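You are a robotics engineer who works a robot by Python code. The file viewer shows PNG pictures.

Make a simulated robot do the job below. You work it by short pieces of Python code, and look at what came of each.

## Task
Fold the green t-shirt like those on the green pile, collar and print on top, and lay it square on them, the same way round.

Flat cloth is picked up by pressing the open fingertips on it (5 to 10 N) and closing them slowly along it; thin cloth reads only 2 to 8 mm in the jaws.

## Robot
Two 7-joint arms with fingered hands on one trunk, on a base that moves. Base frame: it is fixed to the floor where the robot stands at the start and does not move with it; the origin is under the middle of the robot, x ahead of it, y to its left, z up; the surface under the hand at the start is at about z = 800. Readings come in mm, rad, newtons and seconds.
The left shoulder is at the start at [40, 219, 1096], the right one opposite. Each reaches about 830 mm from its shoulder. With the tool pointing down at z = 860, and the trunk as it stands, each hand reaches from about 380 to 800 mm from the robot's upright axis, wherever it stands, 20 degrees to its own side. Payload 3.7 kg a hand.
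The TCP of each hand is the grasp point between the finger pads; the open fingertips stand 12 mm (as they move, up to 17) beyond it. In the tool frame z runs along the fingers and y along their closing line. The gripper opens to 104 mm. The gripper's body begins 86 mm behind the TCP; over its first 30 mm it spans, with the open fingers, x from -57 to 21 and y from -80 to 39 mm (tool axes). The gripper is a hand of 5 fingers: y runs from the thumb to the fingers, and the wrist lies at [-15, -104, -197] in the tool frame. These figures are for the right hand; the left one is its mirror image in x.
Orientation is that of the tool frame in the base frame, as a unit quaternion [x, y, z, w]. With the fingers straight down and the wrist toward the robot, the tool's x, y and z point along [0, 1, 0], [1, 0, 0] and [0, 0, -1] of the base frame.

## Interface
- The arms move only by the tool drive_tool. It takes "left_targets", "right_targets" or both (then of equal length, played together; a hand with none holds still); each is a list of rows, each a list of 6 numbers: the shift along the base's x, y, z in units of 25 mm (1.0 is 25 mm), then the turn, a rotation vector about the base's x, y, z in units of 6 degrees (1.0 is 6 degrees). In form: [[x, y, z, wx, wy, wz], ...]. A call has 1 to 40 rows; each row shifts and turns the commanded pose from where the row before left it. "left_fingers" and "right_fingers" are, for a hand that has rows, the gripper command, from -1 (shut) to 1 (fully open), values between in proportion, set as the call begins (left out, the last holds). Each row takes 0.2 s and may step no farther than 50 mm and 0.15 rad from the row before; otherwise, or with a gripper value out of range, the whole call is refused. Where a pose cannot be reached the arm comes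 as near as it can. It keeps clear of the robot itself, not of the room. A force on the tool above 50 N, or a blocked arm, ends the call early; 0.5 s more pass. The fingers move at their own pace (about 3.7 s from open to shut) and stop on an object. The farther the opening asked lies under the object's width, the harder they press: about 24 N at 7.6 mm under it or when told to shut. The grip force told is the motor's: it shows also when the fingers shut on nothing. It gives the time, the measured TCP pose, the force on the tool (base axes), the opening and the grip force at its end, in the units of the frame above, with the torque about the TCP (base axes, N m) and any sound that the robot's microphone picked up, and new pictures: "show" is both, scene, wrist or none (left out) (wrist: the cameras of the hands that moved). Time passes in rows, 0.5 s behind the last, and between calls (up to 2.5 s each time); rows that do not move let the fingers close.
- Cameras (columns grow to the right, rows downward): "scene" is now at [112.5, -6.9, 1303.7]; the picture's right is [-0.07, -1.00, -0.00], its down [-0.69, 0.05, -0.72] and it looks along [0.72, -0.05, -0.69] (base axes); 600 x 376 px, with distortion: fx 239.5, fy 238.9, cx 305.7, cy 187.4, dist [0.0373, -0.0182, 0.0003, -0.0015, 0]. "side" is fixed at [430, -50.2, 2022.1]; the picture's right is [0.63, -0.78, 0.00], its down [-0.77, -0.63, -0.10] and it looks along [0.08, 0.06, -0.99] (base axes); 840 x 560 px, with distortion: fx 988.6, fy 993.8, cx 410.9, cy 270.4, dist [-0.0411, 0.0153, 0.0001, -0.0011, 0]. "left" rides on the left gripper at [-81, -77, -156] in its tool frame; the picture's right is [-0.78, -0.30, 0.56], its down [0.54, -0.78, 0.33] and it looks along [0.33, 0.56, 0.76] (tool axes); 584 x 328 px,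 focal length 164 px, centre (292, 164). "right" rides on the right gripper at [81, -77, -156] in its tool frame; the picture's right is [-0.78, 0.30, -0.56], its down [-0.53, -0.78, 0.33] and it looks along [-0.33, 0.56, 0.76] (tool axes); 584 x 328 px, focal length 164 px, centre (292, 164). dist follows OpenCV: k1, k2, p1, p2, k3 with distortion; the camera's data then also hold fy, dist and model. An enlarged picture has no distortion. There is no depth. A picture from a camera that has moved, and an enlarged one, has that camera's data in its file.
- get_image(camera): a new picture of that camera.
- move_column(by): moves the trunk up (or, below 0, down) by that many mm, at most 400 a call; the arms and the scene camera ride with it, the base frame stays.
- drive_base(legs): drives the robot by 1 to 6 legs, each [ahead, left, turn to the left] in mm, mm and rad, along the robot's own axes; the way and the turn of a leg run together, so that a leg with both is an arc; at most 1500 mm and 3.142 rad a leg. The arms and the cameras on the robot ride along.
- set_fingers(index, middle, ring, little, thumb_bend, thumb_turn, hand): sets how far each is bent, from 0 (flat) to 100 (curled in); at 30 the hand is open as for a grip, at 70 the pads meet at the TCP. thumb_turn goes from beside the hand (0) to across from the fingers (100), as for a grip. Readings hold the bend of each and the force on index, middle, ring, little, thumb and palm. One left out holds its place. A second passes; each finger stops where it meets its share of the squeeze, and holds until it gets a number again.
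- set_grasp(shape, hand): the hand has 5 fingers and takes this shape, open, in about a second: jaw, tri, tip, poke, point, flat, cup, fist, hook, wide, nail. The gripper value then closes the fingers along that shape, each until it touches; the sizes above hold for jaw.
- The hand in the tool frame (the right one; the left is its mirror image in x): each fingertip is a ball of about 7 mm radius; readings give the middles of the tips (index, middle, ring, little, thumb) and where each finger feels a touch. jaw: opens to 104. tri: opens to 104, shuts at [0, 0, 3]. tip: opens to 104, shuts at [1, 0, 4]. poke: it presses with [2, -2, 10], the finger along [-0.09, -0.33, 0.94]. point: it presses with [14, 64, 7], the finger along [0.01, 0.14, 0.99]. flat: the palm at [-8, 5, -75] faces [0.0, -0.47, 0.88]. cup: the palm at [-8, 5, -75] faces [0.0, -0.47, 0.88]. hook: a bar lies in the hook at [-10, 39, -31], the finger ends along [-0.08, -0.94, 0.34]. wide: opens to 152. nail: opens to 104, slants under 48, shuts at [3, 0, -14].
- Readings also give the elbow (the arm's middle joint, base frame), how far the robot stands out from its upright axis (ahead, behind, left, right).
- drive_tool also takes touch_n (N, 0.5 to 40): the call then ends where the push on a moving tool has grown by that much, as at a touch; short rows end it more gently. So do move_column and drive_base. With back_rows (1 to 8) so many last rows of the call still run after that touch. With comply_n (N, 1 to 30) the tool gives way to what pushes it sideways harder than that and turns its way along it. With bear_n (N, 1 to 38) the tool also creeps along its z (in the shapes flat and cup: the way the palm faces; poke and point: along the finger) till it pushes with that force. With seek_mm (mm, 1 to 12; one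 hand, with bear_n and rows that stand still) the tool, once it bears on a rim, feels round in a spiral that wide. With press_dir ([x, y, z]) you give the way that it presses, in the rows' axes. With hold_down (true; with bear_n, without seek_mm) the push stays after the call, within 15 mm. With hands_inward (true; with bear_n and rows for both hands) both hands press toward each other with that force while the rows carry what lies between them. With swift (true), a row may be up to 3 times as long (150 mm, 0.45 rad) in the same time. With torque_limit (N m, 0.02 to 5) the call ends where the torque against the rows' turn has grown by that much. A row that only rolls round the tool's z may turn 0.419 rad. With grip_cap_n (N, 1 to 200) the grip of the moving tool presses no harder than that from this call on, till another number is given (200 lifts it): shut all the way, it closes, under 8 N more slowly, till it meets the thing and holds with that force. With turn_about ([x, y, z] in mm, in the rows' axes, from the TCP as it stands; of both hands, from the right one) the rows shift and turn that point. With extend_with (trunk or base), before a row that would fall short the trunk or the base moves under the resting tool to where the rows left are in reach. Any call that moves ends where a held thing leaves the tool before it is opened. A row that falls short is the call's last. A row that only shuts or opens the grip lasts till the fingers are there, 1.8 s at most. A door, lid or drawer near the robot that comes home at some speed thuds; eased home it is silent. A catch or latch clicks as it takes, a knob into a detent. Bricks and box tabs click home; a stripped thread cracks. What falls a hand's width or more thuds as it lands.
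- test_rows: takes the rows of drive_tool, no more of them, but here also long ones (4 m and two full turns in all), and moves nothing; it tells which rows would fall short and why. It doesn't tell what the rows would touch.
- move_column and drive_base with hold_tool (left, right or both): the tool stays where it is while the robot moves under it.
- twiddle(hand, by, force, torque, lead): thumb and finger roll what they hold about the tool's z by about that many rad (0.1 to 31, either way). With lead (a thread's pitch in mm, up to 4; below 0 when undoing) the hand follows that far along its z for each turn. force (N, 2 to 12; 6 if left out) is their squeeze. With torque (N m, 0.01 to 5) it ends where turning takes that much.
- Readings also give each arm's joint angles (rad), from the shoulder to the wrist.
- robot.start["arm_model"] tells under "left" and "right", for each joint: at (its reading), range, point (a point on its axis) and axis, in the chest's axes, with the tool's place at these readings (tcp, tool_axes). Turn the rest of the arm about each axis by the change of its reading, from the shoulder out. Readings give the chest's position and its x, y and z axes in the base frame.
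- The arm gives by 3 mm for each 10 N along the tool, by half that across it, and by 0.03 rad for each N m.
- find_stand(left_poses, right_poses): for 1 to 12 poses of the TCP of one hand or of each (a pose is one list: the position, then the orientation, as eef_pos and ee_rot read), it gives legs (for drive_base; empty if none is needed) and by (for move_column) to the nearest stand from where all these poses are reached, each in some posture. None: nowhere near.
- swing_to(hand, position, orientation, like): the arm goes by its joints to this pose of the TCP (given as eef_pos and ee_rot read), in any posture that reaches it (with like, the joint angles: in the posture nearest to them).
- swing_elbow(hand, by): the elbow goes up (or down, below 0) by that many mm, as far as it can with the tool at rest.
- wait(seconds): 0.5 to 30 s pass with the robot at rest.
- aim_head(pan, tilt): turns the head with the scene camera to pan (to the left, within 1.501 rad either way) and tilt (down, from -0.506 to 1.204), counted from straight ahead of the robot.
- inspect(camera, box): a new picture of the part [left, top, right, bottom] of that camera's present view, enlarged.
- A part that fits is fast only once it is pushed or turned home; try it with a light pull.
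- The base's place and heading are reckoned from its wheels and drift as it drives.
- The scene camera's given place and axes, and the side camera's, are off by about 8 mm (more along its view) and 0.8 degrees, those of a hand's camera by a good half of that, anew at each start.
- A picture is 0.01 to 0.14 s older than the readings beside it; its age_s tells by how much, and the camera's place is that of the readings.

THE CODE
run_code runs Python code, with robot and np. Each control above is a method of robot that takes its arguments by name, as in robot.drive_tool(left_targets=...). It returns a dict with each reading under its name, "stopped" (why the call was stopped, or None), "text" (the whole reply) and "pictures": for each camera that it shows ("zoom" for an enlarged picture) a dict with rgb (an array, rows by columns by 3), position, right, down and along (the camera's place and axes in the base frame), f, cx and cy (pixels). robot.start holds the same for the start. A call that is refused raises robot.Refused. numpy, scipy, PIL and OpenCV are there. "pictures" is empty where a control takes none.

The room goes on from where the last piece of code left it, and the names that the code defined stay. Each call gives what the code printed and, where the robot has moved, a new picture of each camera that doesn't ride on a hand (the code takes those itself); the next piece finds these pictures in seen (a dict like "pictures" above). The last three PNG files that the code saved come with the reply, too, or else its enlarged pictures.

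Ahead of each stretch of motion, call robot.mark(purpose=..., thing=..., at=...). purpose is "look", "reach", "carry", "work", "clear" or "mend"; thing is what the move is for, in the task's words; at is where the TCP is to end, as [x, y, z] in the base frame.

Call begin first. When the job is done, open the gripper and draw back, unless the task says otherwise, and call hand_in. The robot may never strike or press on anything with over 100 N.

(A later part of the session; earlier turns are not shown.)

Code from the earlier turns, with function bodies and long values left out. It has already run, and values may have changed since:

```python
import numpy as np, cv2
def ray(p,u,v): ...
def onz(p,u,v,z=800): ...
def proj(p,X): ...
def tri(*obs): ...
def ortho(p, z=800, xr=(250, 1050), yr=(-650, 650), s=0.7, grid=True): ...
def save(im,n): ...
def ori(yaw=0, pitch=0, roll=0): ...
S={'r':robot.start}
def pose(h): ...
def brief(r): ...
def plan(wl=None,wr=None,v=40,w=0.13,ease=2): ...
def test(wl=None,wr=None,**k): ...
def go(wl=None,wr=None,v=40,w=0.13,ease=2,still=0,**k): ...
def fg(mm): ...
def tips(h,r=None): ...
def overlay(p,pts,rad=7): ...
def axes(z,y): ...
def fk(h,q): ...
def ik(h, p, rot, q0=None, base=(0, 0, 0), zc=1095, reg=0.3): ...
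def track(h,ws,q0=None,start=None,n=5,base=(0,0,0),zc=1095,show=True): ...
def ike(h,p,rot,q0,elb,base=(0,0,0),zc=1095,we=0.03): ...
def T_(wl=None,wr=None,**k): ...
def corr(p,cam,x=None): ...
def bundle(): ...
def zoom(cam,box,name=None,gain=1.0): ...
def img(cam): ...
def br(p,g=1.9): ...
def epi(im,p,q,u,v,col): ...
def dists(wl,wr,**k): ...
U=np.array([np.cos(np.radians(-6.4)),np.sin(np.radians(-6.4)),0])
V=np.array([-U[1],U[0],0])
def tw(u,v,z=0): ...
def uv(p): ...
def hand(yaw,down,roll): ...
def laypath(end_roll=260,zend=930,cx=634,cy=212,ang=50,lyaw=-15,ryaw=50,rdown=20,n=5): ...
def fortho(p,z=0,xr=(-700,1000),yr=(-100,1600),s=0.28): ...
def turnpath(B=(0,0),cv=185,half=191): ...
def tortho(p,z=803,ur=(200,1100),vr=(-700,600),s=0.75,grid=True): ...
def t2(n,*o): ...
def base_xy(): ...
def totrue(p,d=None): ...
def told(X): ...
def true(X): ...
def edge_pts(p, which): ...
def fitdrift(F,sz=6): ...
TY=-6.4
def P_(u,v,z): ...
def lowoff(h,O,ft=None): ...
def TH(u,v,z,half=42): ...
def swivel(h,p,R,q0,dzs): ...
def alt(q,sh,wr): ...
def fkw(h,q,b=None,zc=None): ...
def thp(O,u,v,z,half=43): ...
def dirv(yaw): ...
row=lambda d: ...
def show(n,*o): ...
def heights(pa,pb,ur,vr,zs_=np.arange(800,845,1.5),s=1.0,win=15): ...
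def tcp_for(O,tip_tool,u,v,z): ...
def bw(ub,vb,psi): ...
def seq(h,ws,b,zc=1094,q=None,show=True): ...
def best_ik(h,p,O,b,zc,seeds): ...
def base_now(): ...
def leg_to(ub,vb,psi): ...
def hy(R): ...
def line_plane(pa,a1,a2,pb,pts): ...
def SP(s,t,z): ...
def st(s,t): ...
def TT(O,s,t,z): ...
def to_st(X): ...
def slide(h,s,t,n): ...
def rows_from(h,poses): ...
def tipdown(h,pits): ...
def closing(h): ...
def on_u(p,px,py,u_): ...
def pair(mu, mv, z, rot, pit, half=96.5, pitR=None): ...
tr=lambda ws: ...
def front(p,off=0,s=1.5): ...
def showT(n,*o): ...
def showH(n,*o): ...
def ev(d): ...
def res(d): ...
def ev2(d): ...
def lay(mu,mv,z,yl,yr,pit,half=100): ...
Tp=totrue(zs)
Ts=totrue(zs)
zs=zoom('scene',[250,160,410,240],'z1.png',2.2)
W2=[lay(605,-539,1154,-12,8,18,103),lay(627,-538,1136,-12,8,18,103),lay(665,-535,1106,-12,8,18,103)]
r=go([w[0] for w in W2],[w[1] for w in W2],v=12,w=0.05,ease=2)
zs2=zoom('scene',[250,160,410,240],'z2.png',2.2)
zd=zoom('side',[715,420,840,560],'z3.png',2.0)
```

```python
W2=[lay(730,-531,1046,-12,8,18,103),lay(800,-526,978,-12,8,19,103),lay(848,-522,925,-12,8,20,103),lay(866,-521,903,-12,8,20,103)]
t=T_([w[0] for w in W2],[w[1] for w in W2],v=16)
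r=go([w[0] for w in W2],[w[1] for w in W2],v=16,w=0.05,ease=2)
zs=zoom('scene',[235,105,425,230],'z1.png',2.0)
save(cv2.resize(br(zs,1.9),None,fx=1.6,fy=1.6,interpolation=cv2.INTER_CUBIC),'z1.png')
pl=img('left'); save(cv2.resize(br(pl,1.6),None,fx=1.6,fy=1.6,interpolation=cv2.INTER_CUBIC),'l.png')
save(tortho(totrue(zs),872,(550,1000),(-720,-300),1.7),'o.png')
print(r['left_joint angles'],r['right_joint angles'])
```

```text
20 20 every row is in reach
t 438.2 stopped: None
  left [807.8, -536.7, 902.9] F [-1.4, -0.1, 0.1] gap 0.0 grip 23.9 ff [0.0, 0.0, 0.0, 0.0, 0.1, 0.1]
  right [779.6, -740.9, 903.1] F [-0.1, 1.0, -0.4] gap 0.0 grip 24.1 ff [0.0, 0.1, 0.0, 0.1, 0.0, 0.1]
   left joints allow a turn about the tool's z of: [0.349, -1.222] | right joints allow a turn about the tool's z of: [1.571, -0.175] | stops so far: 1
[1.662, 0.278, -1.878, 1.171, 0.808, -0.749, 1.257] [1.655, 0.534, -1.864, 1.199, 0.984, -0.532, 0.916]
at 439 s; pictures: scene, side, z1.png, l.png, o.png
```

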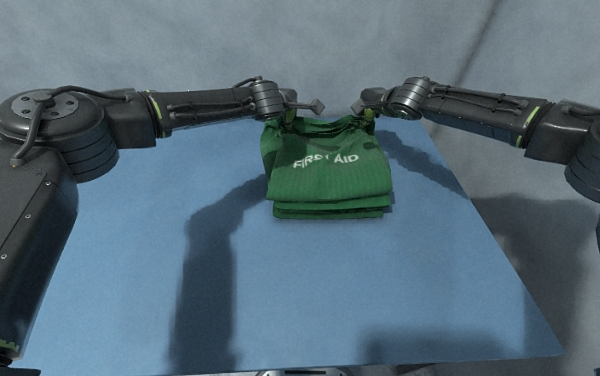

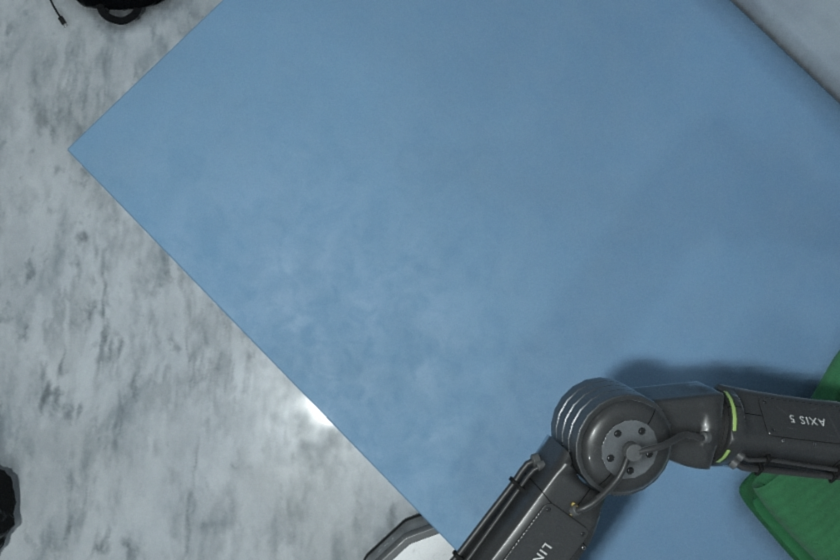

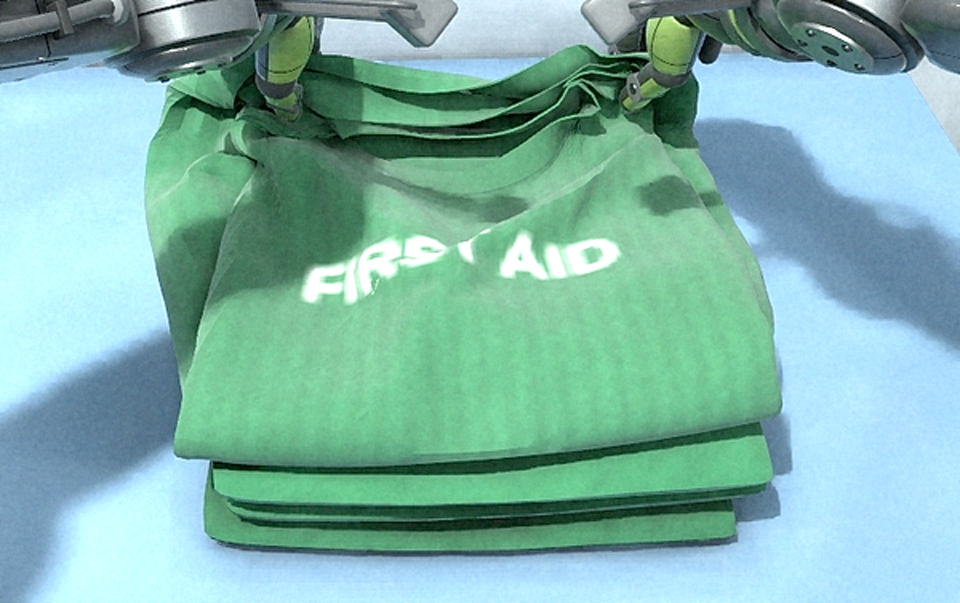

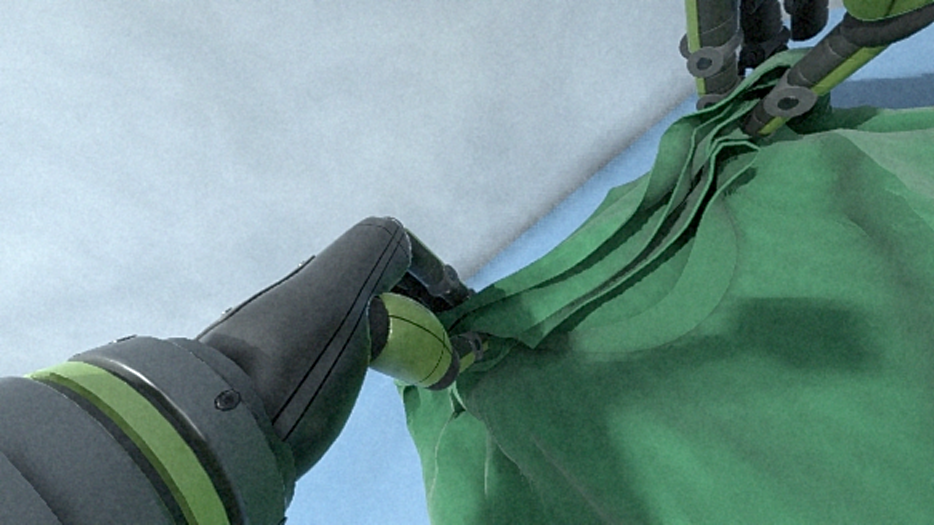

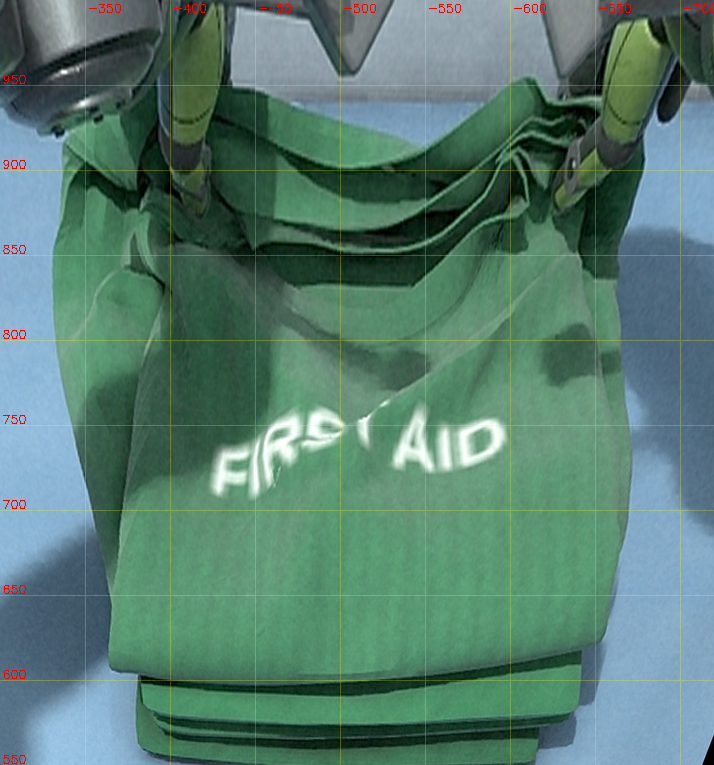

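```python
zd=zoom('side',[730,330,840,560],'z1.png',2.0)
zl=zoom('left',[230,200,400,328],'z2.png',2.1)
pr_=img('right'); save(cv2.resize(br(pr_,1.6),None,fx=1.6,fy=1.6,interpolation=cv2.INTER_CUBIC),'r.png')
```

```text
at 439 s; pictures: z1.png, z2.png, r.png
```

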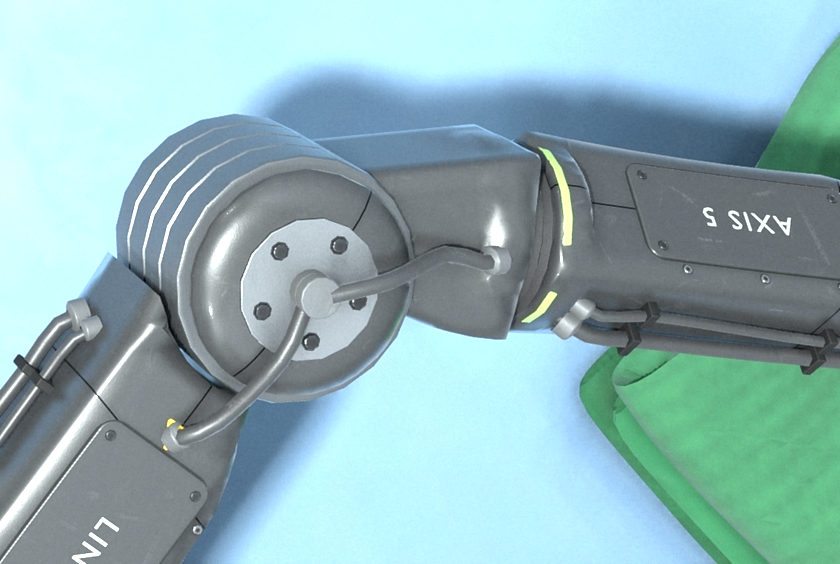

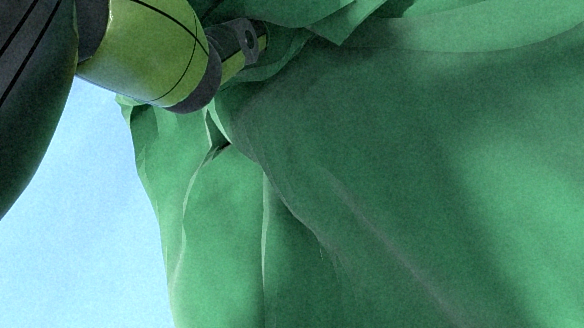

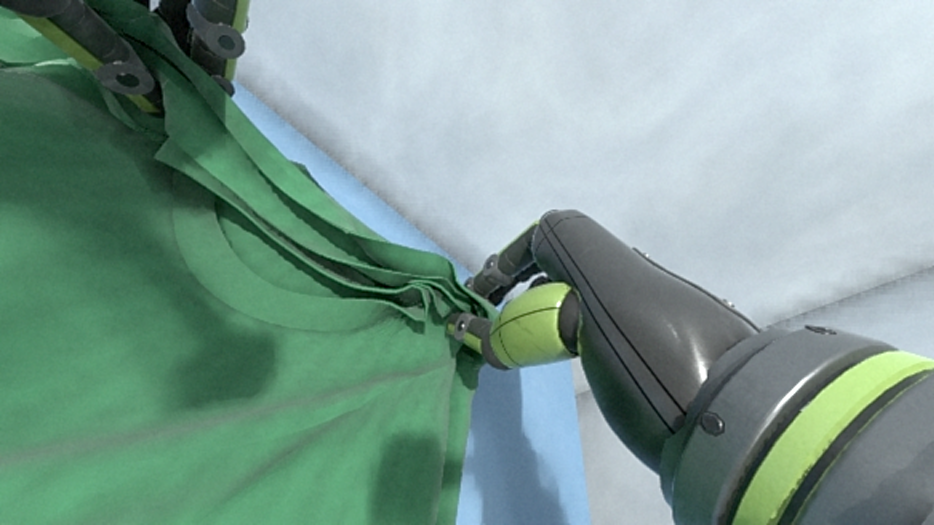

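```python
Ts=totrue(zs);Tl=totrue(zl)
for px in [(838,38),(800,85),(757,167),(614,378)]:
    print(px,[uv(onz(zd,*px,z_)).round().astype(int).tolist() for z_ in (860,875,890)])
show('fold corner',(zd,615,382),(Ts,176/1.6,455/1.6))
show('kink1',(Tl,117,96),(Ts,168/1.6,85/1.6))
show('pleat',(Tl,228,146),(Ts,240/1.6,152/1.6))
print('left edge');line_plane(zd,(838,38),(757,167),Ts,[(146/1.6,180/1.6),(150/1.6,240/1.6),(165/1.6,320/1.6)])
print('pile edges in side view',[uv(onz(zd,*px,z_)).round() for px,z_ in [((581,392),812),((612,412),846)]])
```

```text
(838, 38) [[813, -328, 860], [808, -324, 875], [803, -320, 890]]
(800, 85) [[784, -331, 860], [779, -326, 875], [775, -322, 890]]
(757, 167) [[741, -343, 860], [737, -339, 875], [733, -334, 890]]
(614, 378) [[620, -364, 860], [618, -359, 875], [615, -355, 890]]
fold corner [ 618.  -364.2  859.9] [1.5 1.5]
kink1 [ 853.9 -347.8  909.4] [1.8 1.8]
pleat [ 813.7 -389.6  891.6] [0.6 0.6]
left edge
   [ 853. -325.  844.]
   [ 780. -336.  857.]
   [ 713. -350.  857.]
pile edges in side view [array([ 611., -372.,  812.]), array([ 610., -379.,  846.])]
at 439 s; pictures: none, as the robot has not moved
```

```python
def H2(u_,vl,vr,z,pit,yl=-10,yr=6): return (P_(u_,vl,z),ori(TY+yl,pit)),(P_(u_,vr,z),ori(TY+yr,pit))
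W3=[H2(868,-417,-616,897,10),H2(869,-417,-612,889,3)]
def TH2(u_,vl,vr,z,pit,g,yl=-10,yr=6):
    tt=np.array([0,-(g/2+7.5),2.7]);out=[]
    for v_,y_ in ((vl,yl),(vr,yr)):
        O=ori(TY+y_,pit);out.append((P_(u_,v_,z)-O.apply(tt),O))
    return out
W4=[TH2(853,-415,-613,887,8,16),TH2(856,-415,-613,887,18,30),TH2(885,-413,-615,885,27,30),TH2(915,-411,-617,883,34,30),TH2(940,-410,-618,883,38,30),TH2(940,-410,-618,915,38,30)]
t=T_([w[0] for w in W3+W4],[w[1] for w in W3+W4],v=12)
print(t['text'][:600])
```

```text
16 16 every row is in reach
every row is in reach
left fingertips at the last pose, as now bent (base frame): [[898.0, -550.0, 929.0], [904.0, -532.0, 928.0], [907.0, -517.0, 931.0], [904.0, -502.0, 942.0], [886.0, -539.0, 919.0]]
right fingertips at the last pose, as now bent (base frame): [[877.0, -739.0, 931.0], [876.0, -755.0, 930.0], [870.0, -772.0, 931.0], [863.0, -787.0, 942.0], [862.0, -740.0, 922.0]]
at 439 s; pictures: scene, side
```

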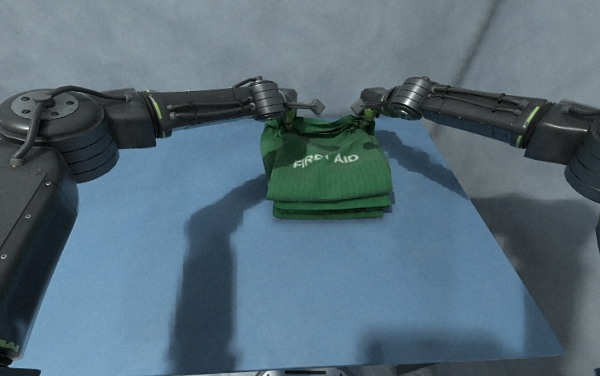

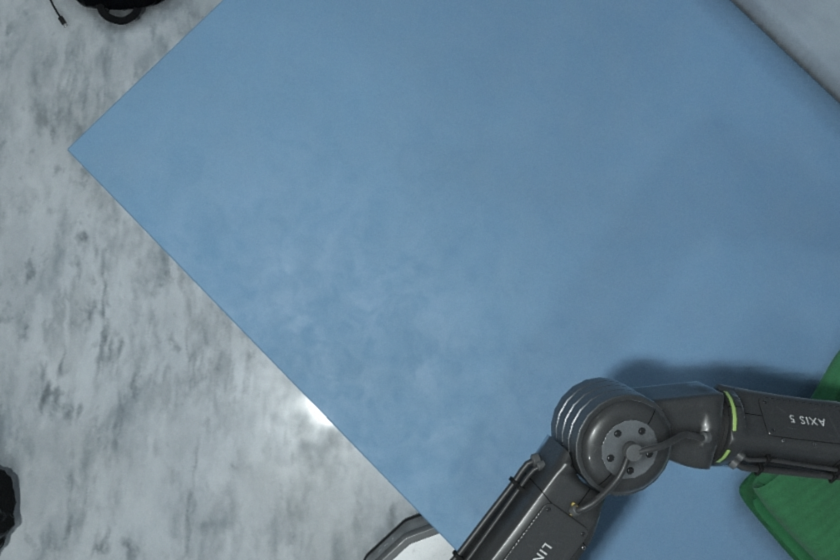

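```python
r=go([w[0] for w in W3],[w[1] for w in W3],v=6,w=0.07,ease=0,touch_n=4)
zs=zoom('scene',[235,105,425,230],'z1.png',2.0)
thL,thR=uv(true(tips('left')[4])),uv(true(tips('right')[4]));print(thL,thR)
robot.mark(purpose='clear',thing='folded green t-shirt on the pile: let go and smooth the collar',at=P_(975,-410,935).tolist())
WW=[]
for k in range(1,11):
    g=min(58,6+5.6*k);pit=3+3.0*k
    WW.append(TH2((thL[0]+thR[0])/2+1.0*k,thL[1],thR[1],(thL[2]+thR[2])/2+0.1*k,pit,g))
rl,rr=rows_from('left',[w[0] for w in WW]),rows_from('right',[w[1] for w in WW])
print(robot.test_rows(left_targets=rl,right_targets=rr)['text'][:80])
r=brief(robot.drive_tool(left_targets=rl,right_targets=rr,left_fingers=fg(56),right_fingers=fg(56)))
zs=zoom('scene',[235,105,425,230],'z2.png',2.0)
save(cv2.resize(br(zs,1.9),None,fx=1.6,fy=1.6,interpolation=cv2.INTER_CUBIC),'z2.png')
pl=img('left'); save(cv2.resize(br(pl,1.6),None,fx=1.6,fy=1.6,interpolation=cv2.INTER_CUBIC),'l.png')
print([uv(true(tips(h)[4])).round() for h in ('left','right')])
```

```text
t 440.4 stopped: None
  left [811.0, -536.4, 889.8] F [-0.4, -0.1, 0.8] gap 0.0 grip 24.1 ff [0.0, 0.0, 0.1, 0.1, 0.0, 0.0]
  right [784.0, -729.0, 889.2] F [0.1, -0.3, 1.2] gap 0.0 grip 24.5 ff [0.0, 0.0, 0.0, 0.1, 0.1, 0.0]
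   left joints allow a turn about the tool's z of: [0.524, -0.698] | right joints allow a turn about the tool's z of: [0.873, -0.524] | stops so far: 1
[ 851.85 -413.38  886.06] [ 856.4  -608.91  885.75]
every row is in reach
left fingertips at the last pose, as now bent (base frame)
t 443.4 stopped: None
  left [834.4, -539.6, 908.3] F [-0.5, 0.0, 0.3] gap 56.1 grip 0.1 ff [0.0, 0.0, 0.2, 0.0, 0.1, 0.0]
  right [808.6, -725.4, 908.7] F [0.5, 0.1, -0.7] gap 56.8 grip 0.1 ff [0.0, 0.1, 0.1, 0.0, 0.0, 0.0]
   left joints allow a turn about the tool's z of: [1.396, -1.222] | right joints allow a turn about the tool's z of: [1.745, -1.222] | stops so far: 1
[array([ 864., -413.,  886.]), array([ 865., -608.,  887.])]
at 444 s; pictures: scene, side, z1.png, z2.png, l.png
```

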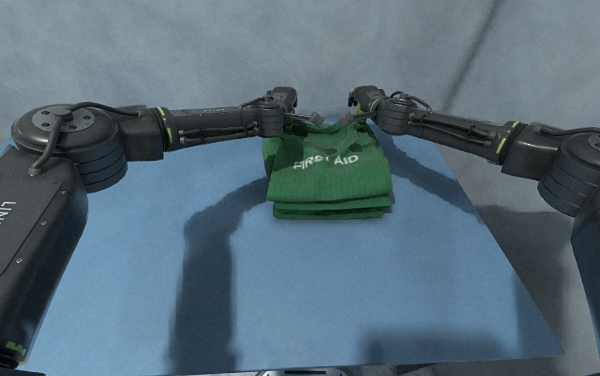

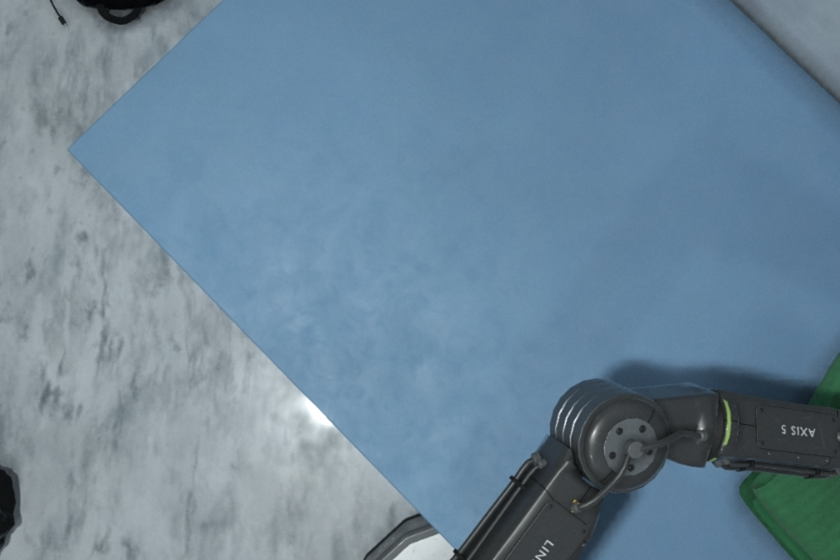

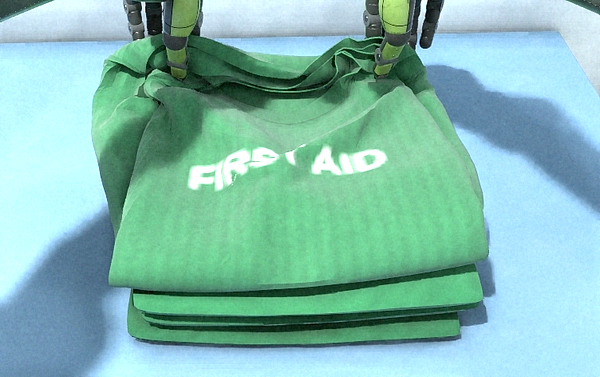

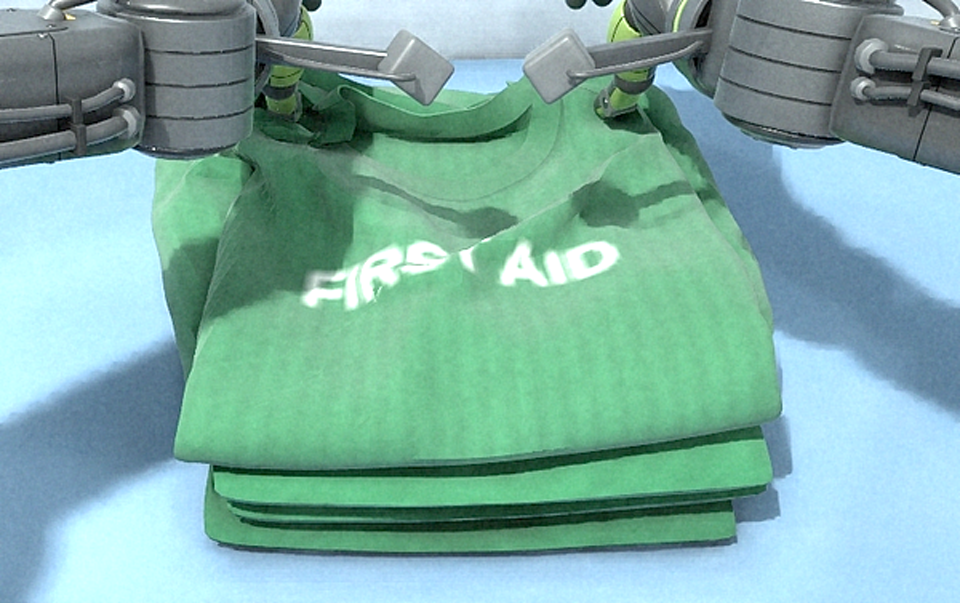

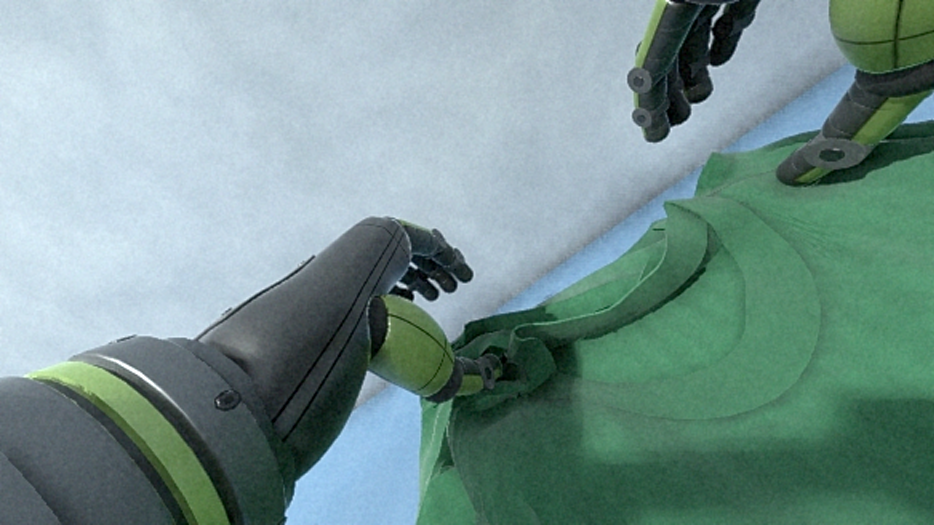

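```python
zl=zoom('left',[250,175,390,275],'z1.png',2.2)
zr=zoom('right',[40,70,300,230],'z2.png',1.9)
save(cv2.resize(br(zr,1.9),None,fx=1.6,fy=1.6,interpolation=cv2.INTER_CUBIC),'z2.png')
zs=zoom('scene',[272,108,332,148],'z3.png',2.4)
```

```text
at 444 s; pictures: z1.png, z2.png, z3.png
```

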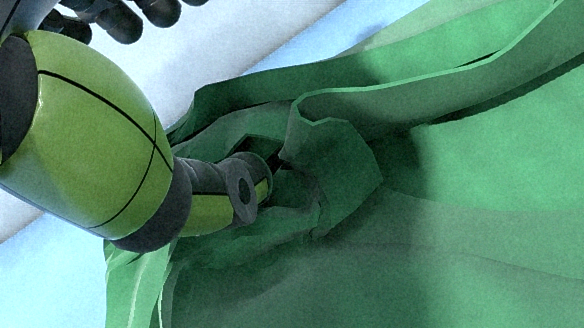

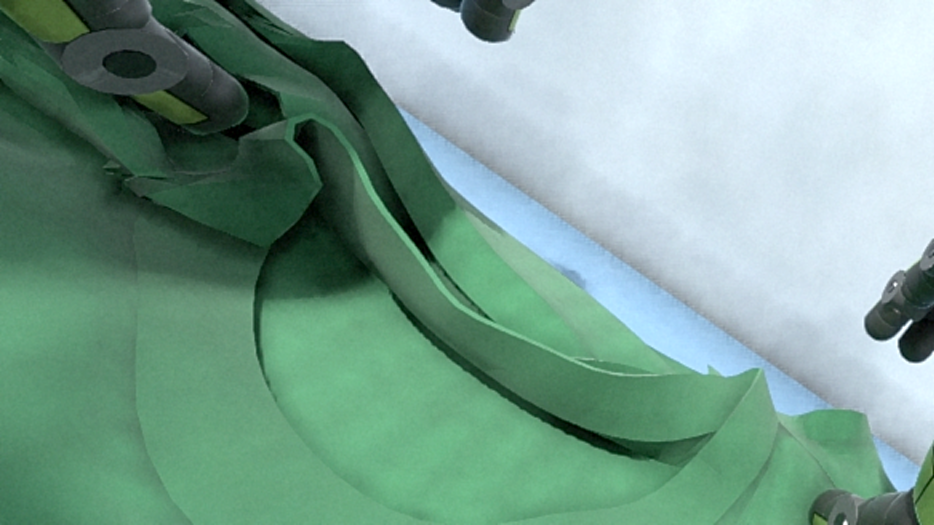

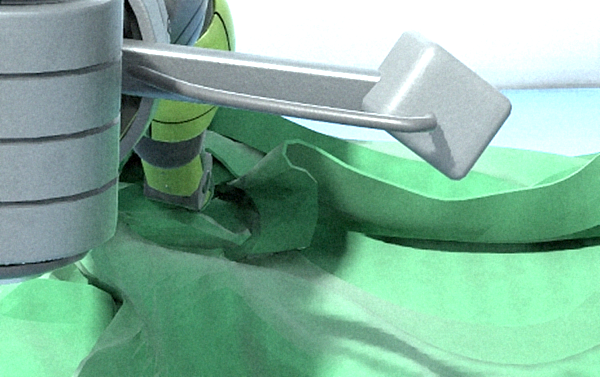

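```python
Tl,Tr,Ts=totrue(zl),totrue(zr),totrue(zs)
show('neck point',(Tl,300,100),(Tr,300/1.6,118/1.6),(Ts,290,143))
show('pleat',(Tl,318,232),(Tr,130/1.6,185/1.6),(Ts,243,256))
show('rib corner',(Tl,383,178),(Tr,268/1.6,245/1.6),(Ts,308,245))
show('back collar mid',(Tr,520/1.6,342/1.6),(Ts,440,197))
A=[TH2(875,-416,-608,884,34,56),TH2(900,-418,-608,883,36,56),TH2(928,-418,-608,883,38,56),TH2(934,-418,-608,912,38,56)]
pR,RR=pose('right')
wl=[a[0] for a in A];wr=[(pR+12*U+[0,0,0],RR),(pR+25*U+[0,0,6],RR),(pR+28*U-10*V+[0,0,28],RR),(pR+25*U-20*V+[0,0,45],RR)]
t=T_(wl,wr,v=9)
if 'every row' in t['text']:
    r=go(wl,wr,v=9,ease=1)
    zl=zoom('left',[250,175,450,320],'z1.png',2.0)
    zr=zoom('right',[40,90,320,280],'z2.png',1.9)
    save(cv2.resize(br(zr,1.9),None,fx=1.6,fy=1.6,interpolation=cv2.INTER_CUBIC),'z2.png')
    zs=zoom('scene',[245,105,405,210],'z3.png',2.0)
```

```text
neck point [ 852.1 -447.9  907.8] [0.9 1.1 1.5]
pleat [ 839.  -432.   878.3] [2.2 1.2 1.1]
rib corner [ 847.2 -452.8  875.2] [1.8 0.9 1.1]
back collar mid [ 883.3 -498.9  863.6] [4.4 4.4]
13 13 every row is in reach
t 446.5 stopped: None
  left [900.4, -554.2, 935.7] F [-0.4, 0.0, -0.2] gap 56.1 grip 0.1 ff [0.0, 0.0, 0.1, 0.1, 0.0, 0.1]
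  right [831.3, -748.6, 953.7] F [0.9, -0.1, -0.6] gap 56.8 grip 0.1 ff [0.1, 0.0, 0.0, 0.0, 0.0, 0.0]
   left joints allow a turn about the tool's z of: [0.698, -0.698] | right joints allow a turn about the tool's z of: [1.396, -0.175] | stops so far: 1
at 446 s; pictures: scene, side, z1.png, z2.png, z3.png
```

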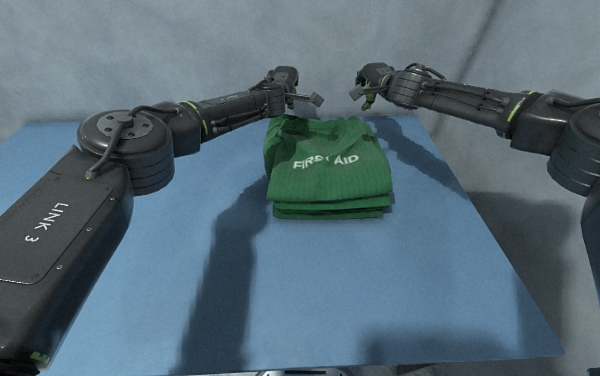

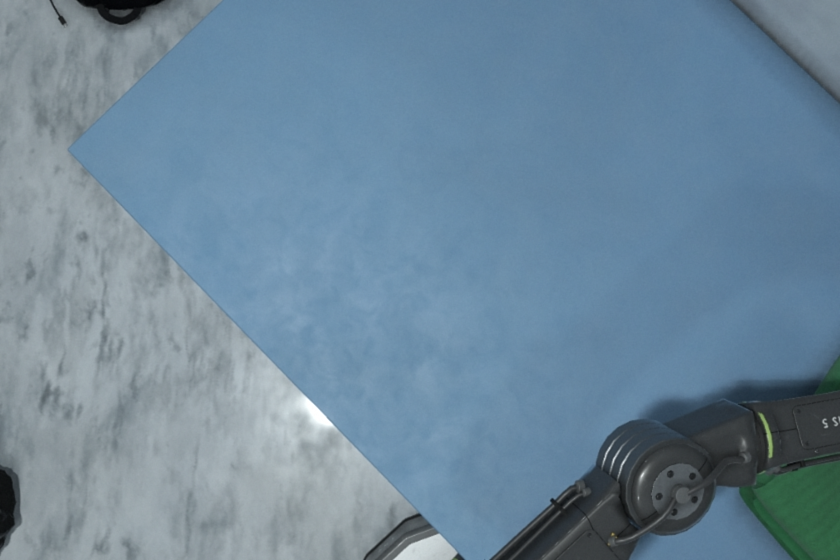

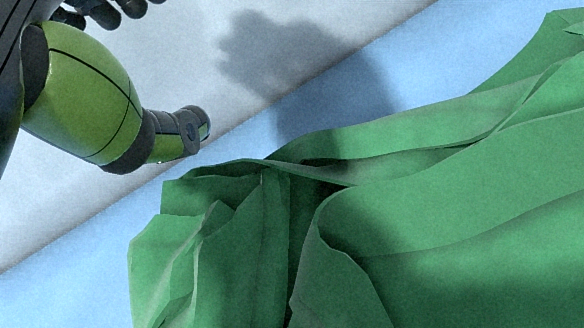

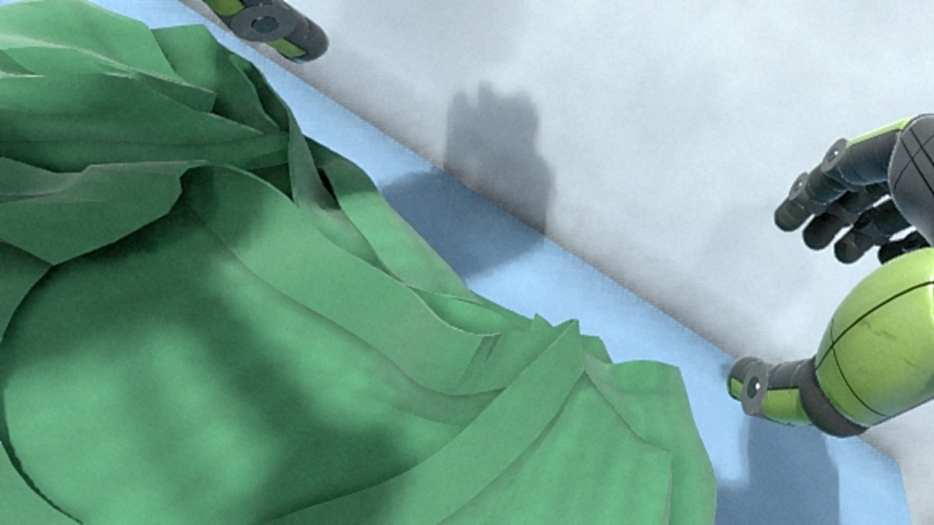

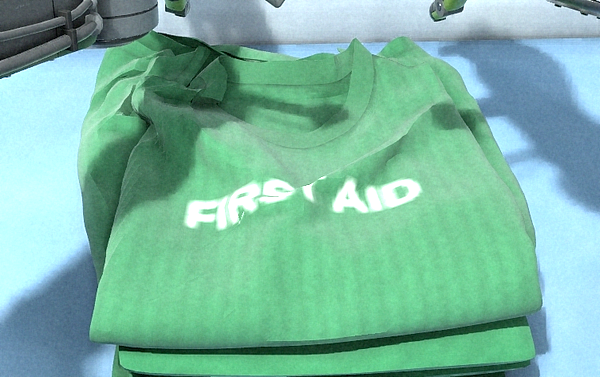

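```python
zs=zoom('scene',[255,108,335,170],'z1.png',2.4)
save(cv2.resize(br(zs,2.3),None,fx=1.6,fy=1.6,interpolation=cv2.INTER_CUBIC),'z1.png')
zr=zoom('right',[0,60,170,200],'z2.png',2.2)
save(cv2.resize(br(zr,2.2),None,fx=1.6,fy=1.6,interpolation=cv2.INTER_CUBIC),'z2.png')
zS=zoom('scene',[240,105,420,225],'z3.png',2.0)
save(tortho(totrue(zS),880,(560,980),(-710,-300),2.0),'z3.png')
```

```text
at 446 s; pictures: z1.png, z2.png, z3.png
```

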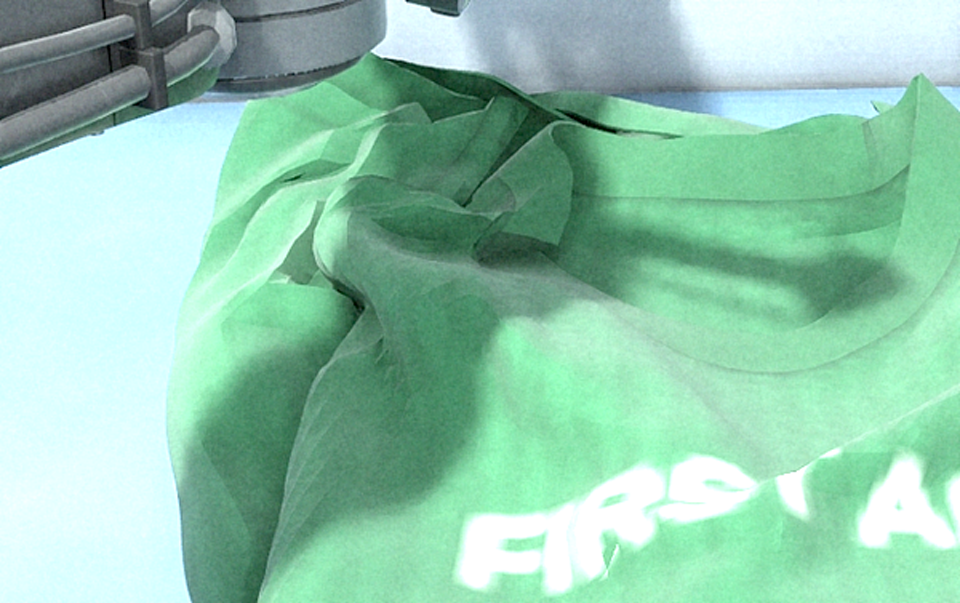

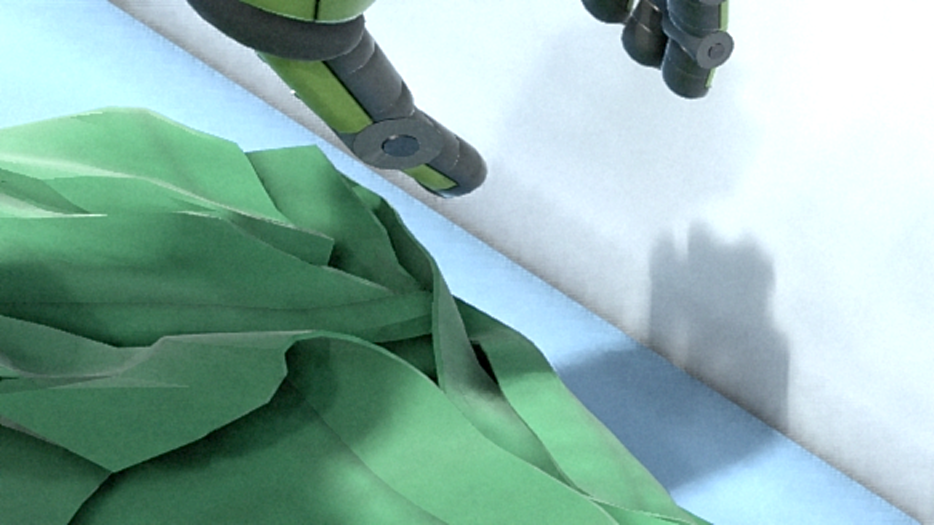

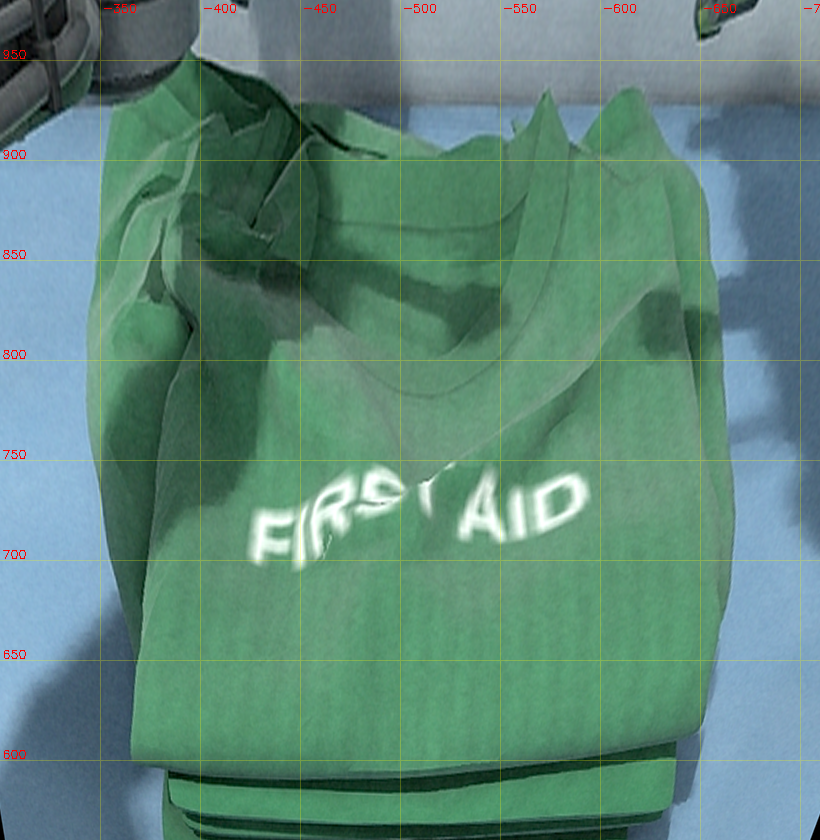

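```python
zr2=zoom('right',[0,95,110,200],'z2.png',2.4)
zl=zoom('left',[290,225,420,328],'z3.png',2.4)
Ts,Tr,Tl=totrue(zs),totrue(zr),totrue(zl)
show('neck pt',(Ts,555/1.6,122/1.6),(Tr,305/1.6,336/1.6))
show('rib corner',(Ts,557/1.6,255/1.6),(Tr,112/1.6,472/1.6))
show('seam corner',(Ts,497/1.6,98/1.6),(Tr,430/1.6,293/1.6))
show('flap kink',(Ts,432/1.6,120/1.6),(Tr,330/1.6,264/1.6))
show('flap kink2',(Ts,418/1.6,103/1.6),(Tr,333/1.6,238/1.6))
show('hem corner',(Ts,372/1.6,53/1.6),(Tr,318/1.6,147/1.6))
H,C=heights(Tr,Ts,(800,940),(-480,-340),np.arange(855,925,1.5),s=1.5,win=14)
for u_ in range(930,800,-10): print(u_,' '.join('%4d'%H[int((940-u_)*1.5),int((-340-v_)*1.5)] if C[int((940-u_)*1.5),int((-340-v_)*1.5)]>0.6 else '   .' for v_ in range(-345,-480,-10)))
print('   ',' '.join('%4d'%v_ for v_ in range(-345,-480,-10)))
```

```text
neck pt [ 875.4 -454.6  900.8] [1.4 1.4]
rib corner [ 851.  -453.4  872.3] [0.4 0.4]
seam corner [ 922.6 -436.8  880.9] [0.6 0.6]
flap kink [ 917.7 -416.   876.1] [1. 1.]
flap kink2 [ 921.4 -411.5  880.4] [0.6 0.6]
hem corner [ 926.7 -397.4  897. ] [0.9 0.9]
930    .  876    .    .    .    .  886  886  888  889  886    .    .    .
920    .    .  865    .  921    .    .    .  889  888    .    .    .    .
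910    .    .    .    .    .  856  924    .    .    .    .    .  880  880
900    .    .    .  913    .    .  879  906    .    .    .    .    .  880
890    .    .    .    .    .    .    .    .    .    .    .    .  891  882
880    .    .    .    .    .    .    .    .    .    .    .    .    .  877
870    .    .    .    .    .    .    .    .    .    .    .    .  891  873
860    .    .    .    .    .    .    .    .    .    .    .    .  909    .
850    .    .    .    .    .    .    .    .    .    .  883  870    .    .
840    .    .    .    .    .    .    .    .    .    .  883    .    .    .
830    .    .    .    .    .    .    .    .    .    .    .    .    .    .
820    .    .    .    .    .    .    .    .    .    .    .    .    .    .
810    .    .    .    .    .    .    .    .    .    .    .    .    .    .
    -345 -355 -365 -375 -385 -395 -405 -415 -425 -435 -445 -455 -465 -475
at 446 s; pictures: z2.png, z3.png
```

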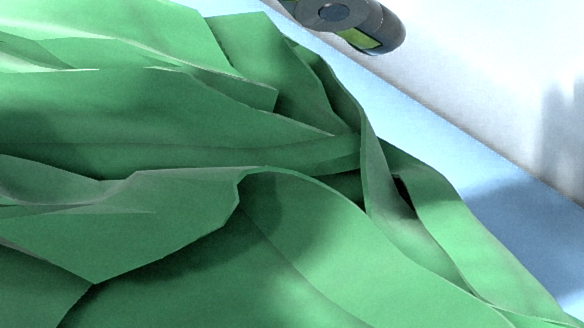

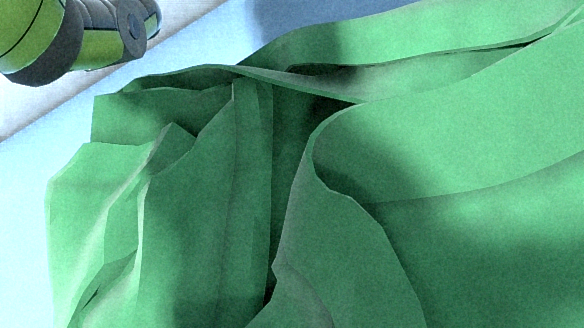

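```python
ps=zoom('scene',[240,105,420,225],'a.png')
pS=img('side')
q=proj(pS,tw(780,-500,870))[0];print(q)
pz=zoom('side',[int(q[0]-220),int(max(0,q[1]-220)),int(min(840,q[0]+220)),int(min(560,q[1]+220))],'b.png')
save(br(ps,1.3),'a.png')
save(tortho(pz,875,(560,1020),(-740,-280),2),'b.png')
pl=img('left');pr=img('right')
save(np.vstack([cv2.resize(br(pl,1.4),None,fx=1.7,fy=1.7,interpolation=cv2.INTER_CUBIC),cv2.resize(br(pr,1.4),None,fx=1.7,fy=1.7,interpolation=cv2.INTER_CUBIC)]),'c.png')
brief(S['r'])
```

```text
[934.76 471.82]
t 446.5 stopped: None
  left [900.4, -554.2, 935.7] F [-0.4, 0.0, -0.2] gap 56.1 grip 0.1 ff [0.0, 0.0, 0.1, 0.1, 0.0, 0.1]
  right [831.3, -748.6, 953.7] F [0.9, -0.1, -0.6] gap 56.8 grip 0.1 ff [0.1, 0.0, 0.0, 0.0, 0.0, 0.0]
   left joints allow a turn about the tool's z of: [0.698, -0.698] | right joints allow a turn about the tool's z of: [1.396, -0.175] | stops so far: 1
at 446 s; pictures: a.png, b.png, c.png
```

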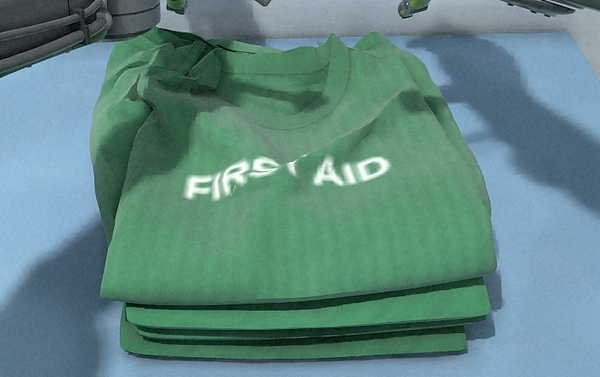

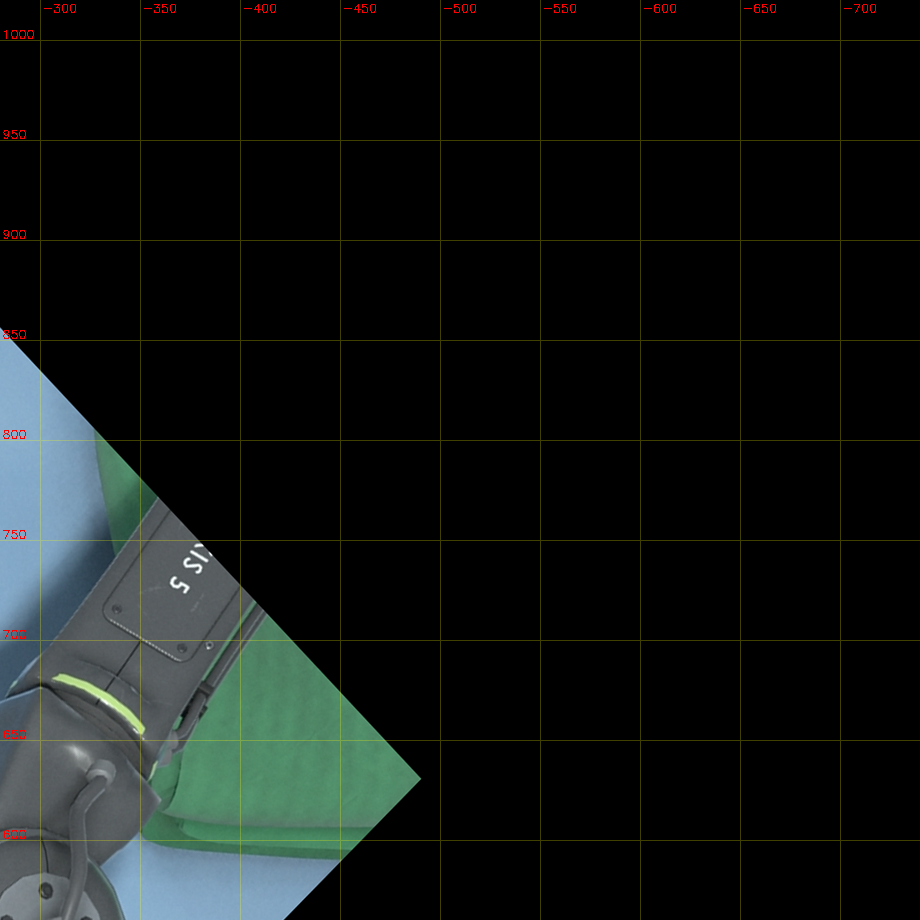

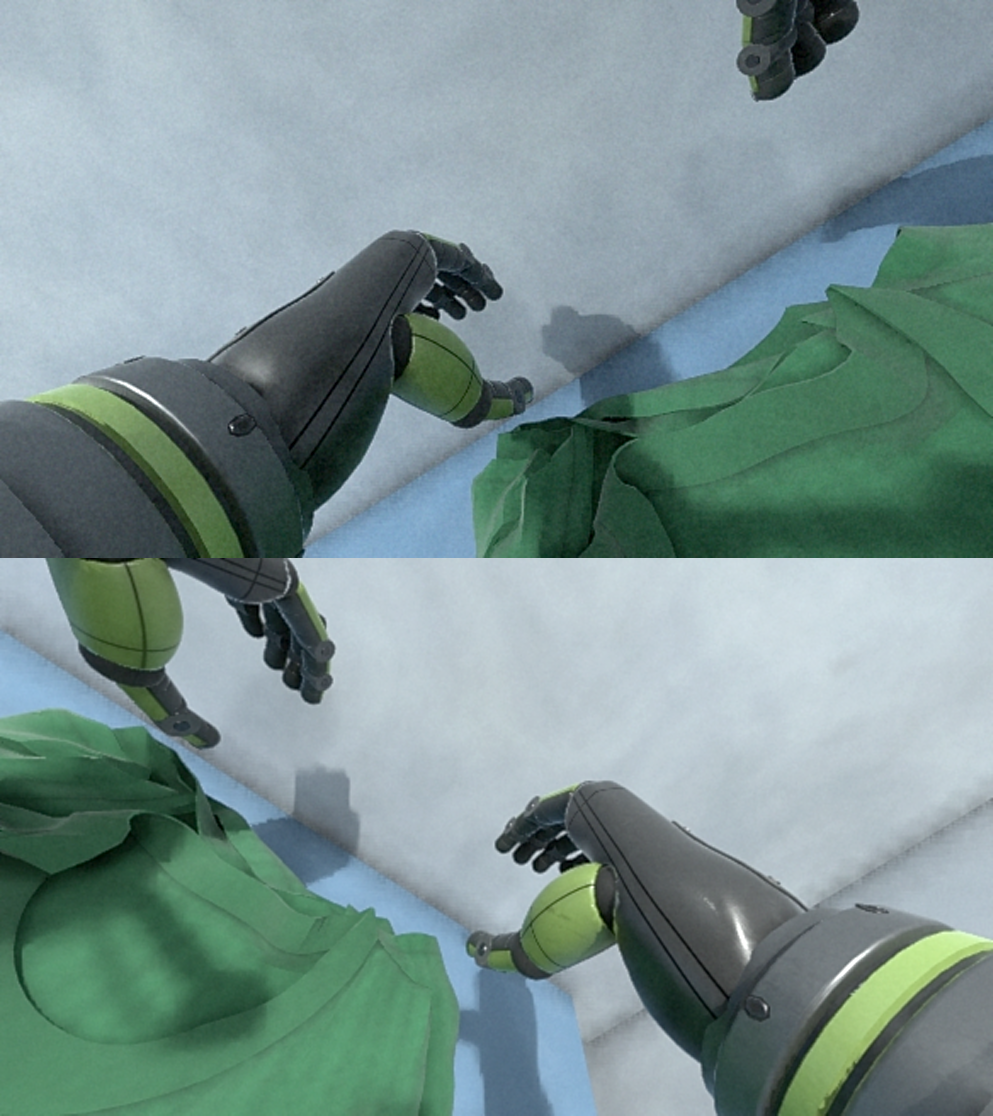

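```python
za=zoom('scene',[258,105,338,165],'a.png');save(br(za,1.7),'a.png')
zl=zoom('left',[265,215,425,328],'b.png');save(br(zl,2.0),'b.png')
zr=zoom('right',[0,70,160,200],'c.png');save(br(zr,1.8),'c.png')
print(za['rgb'].shape,zl['rgb'].shape,zr['rgb'].shape)
```

```text
(377, 600, 3) (328, 584, 3) (328, 584, 3)
at 446 s; pictures: a.png, b.png, c.png
```

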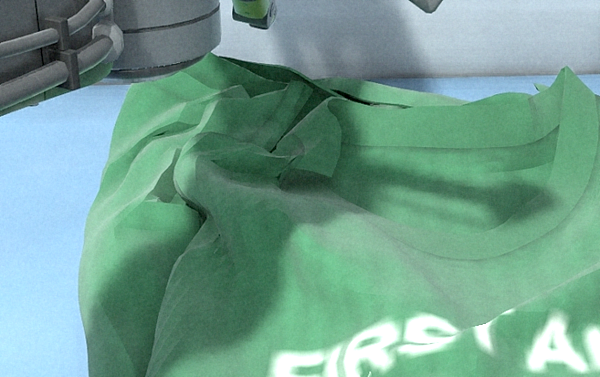

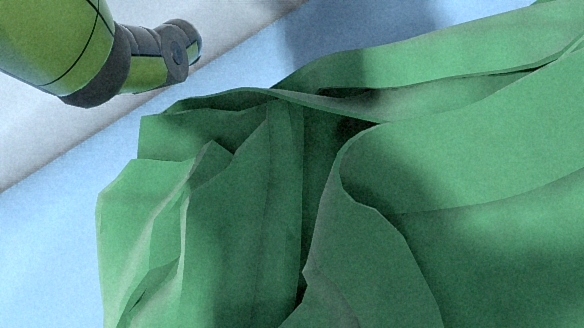

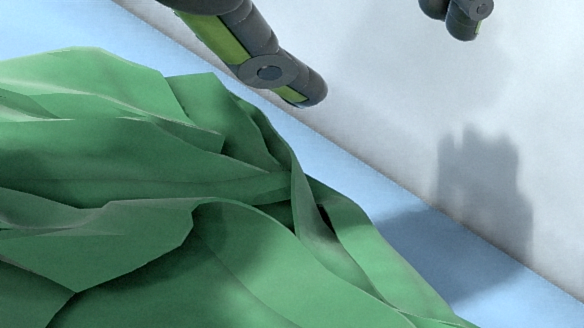

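```python
zb=zoom('scene',[325,105,405,165],'a.png');save(br(zb,1.5),'a.png')
zl2=zoom('left',[420,100,584,260],'b.png');save(br(zl2,1.8),'b.png')
zr2=zoom('right',[140,170,320,328],'c.png');save(br(zr2,1.5),'c.png')
```

```text
at 446 s; pictures: a.png, b.png, c.png
```

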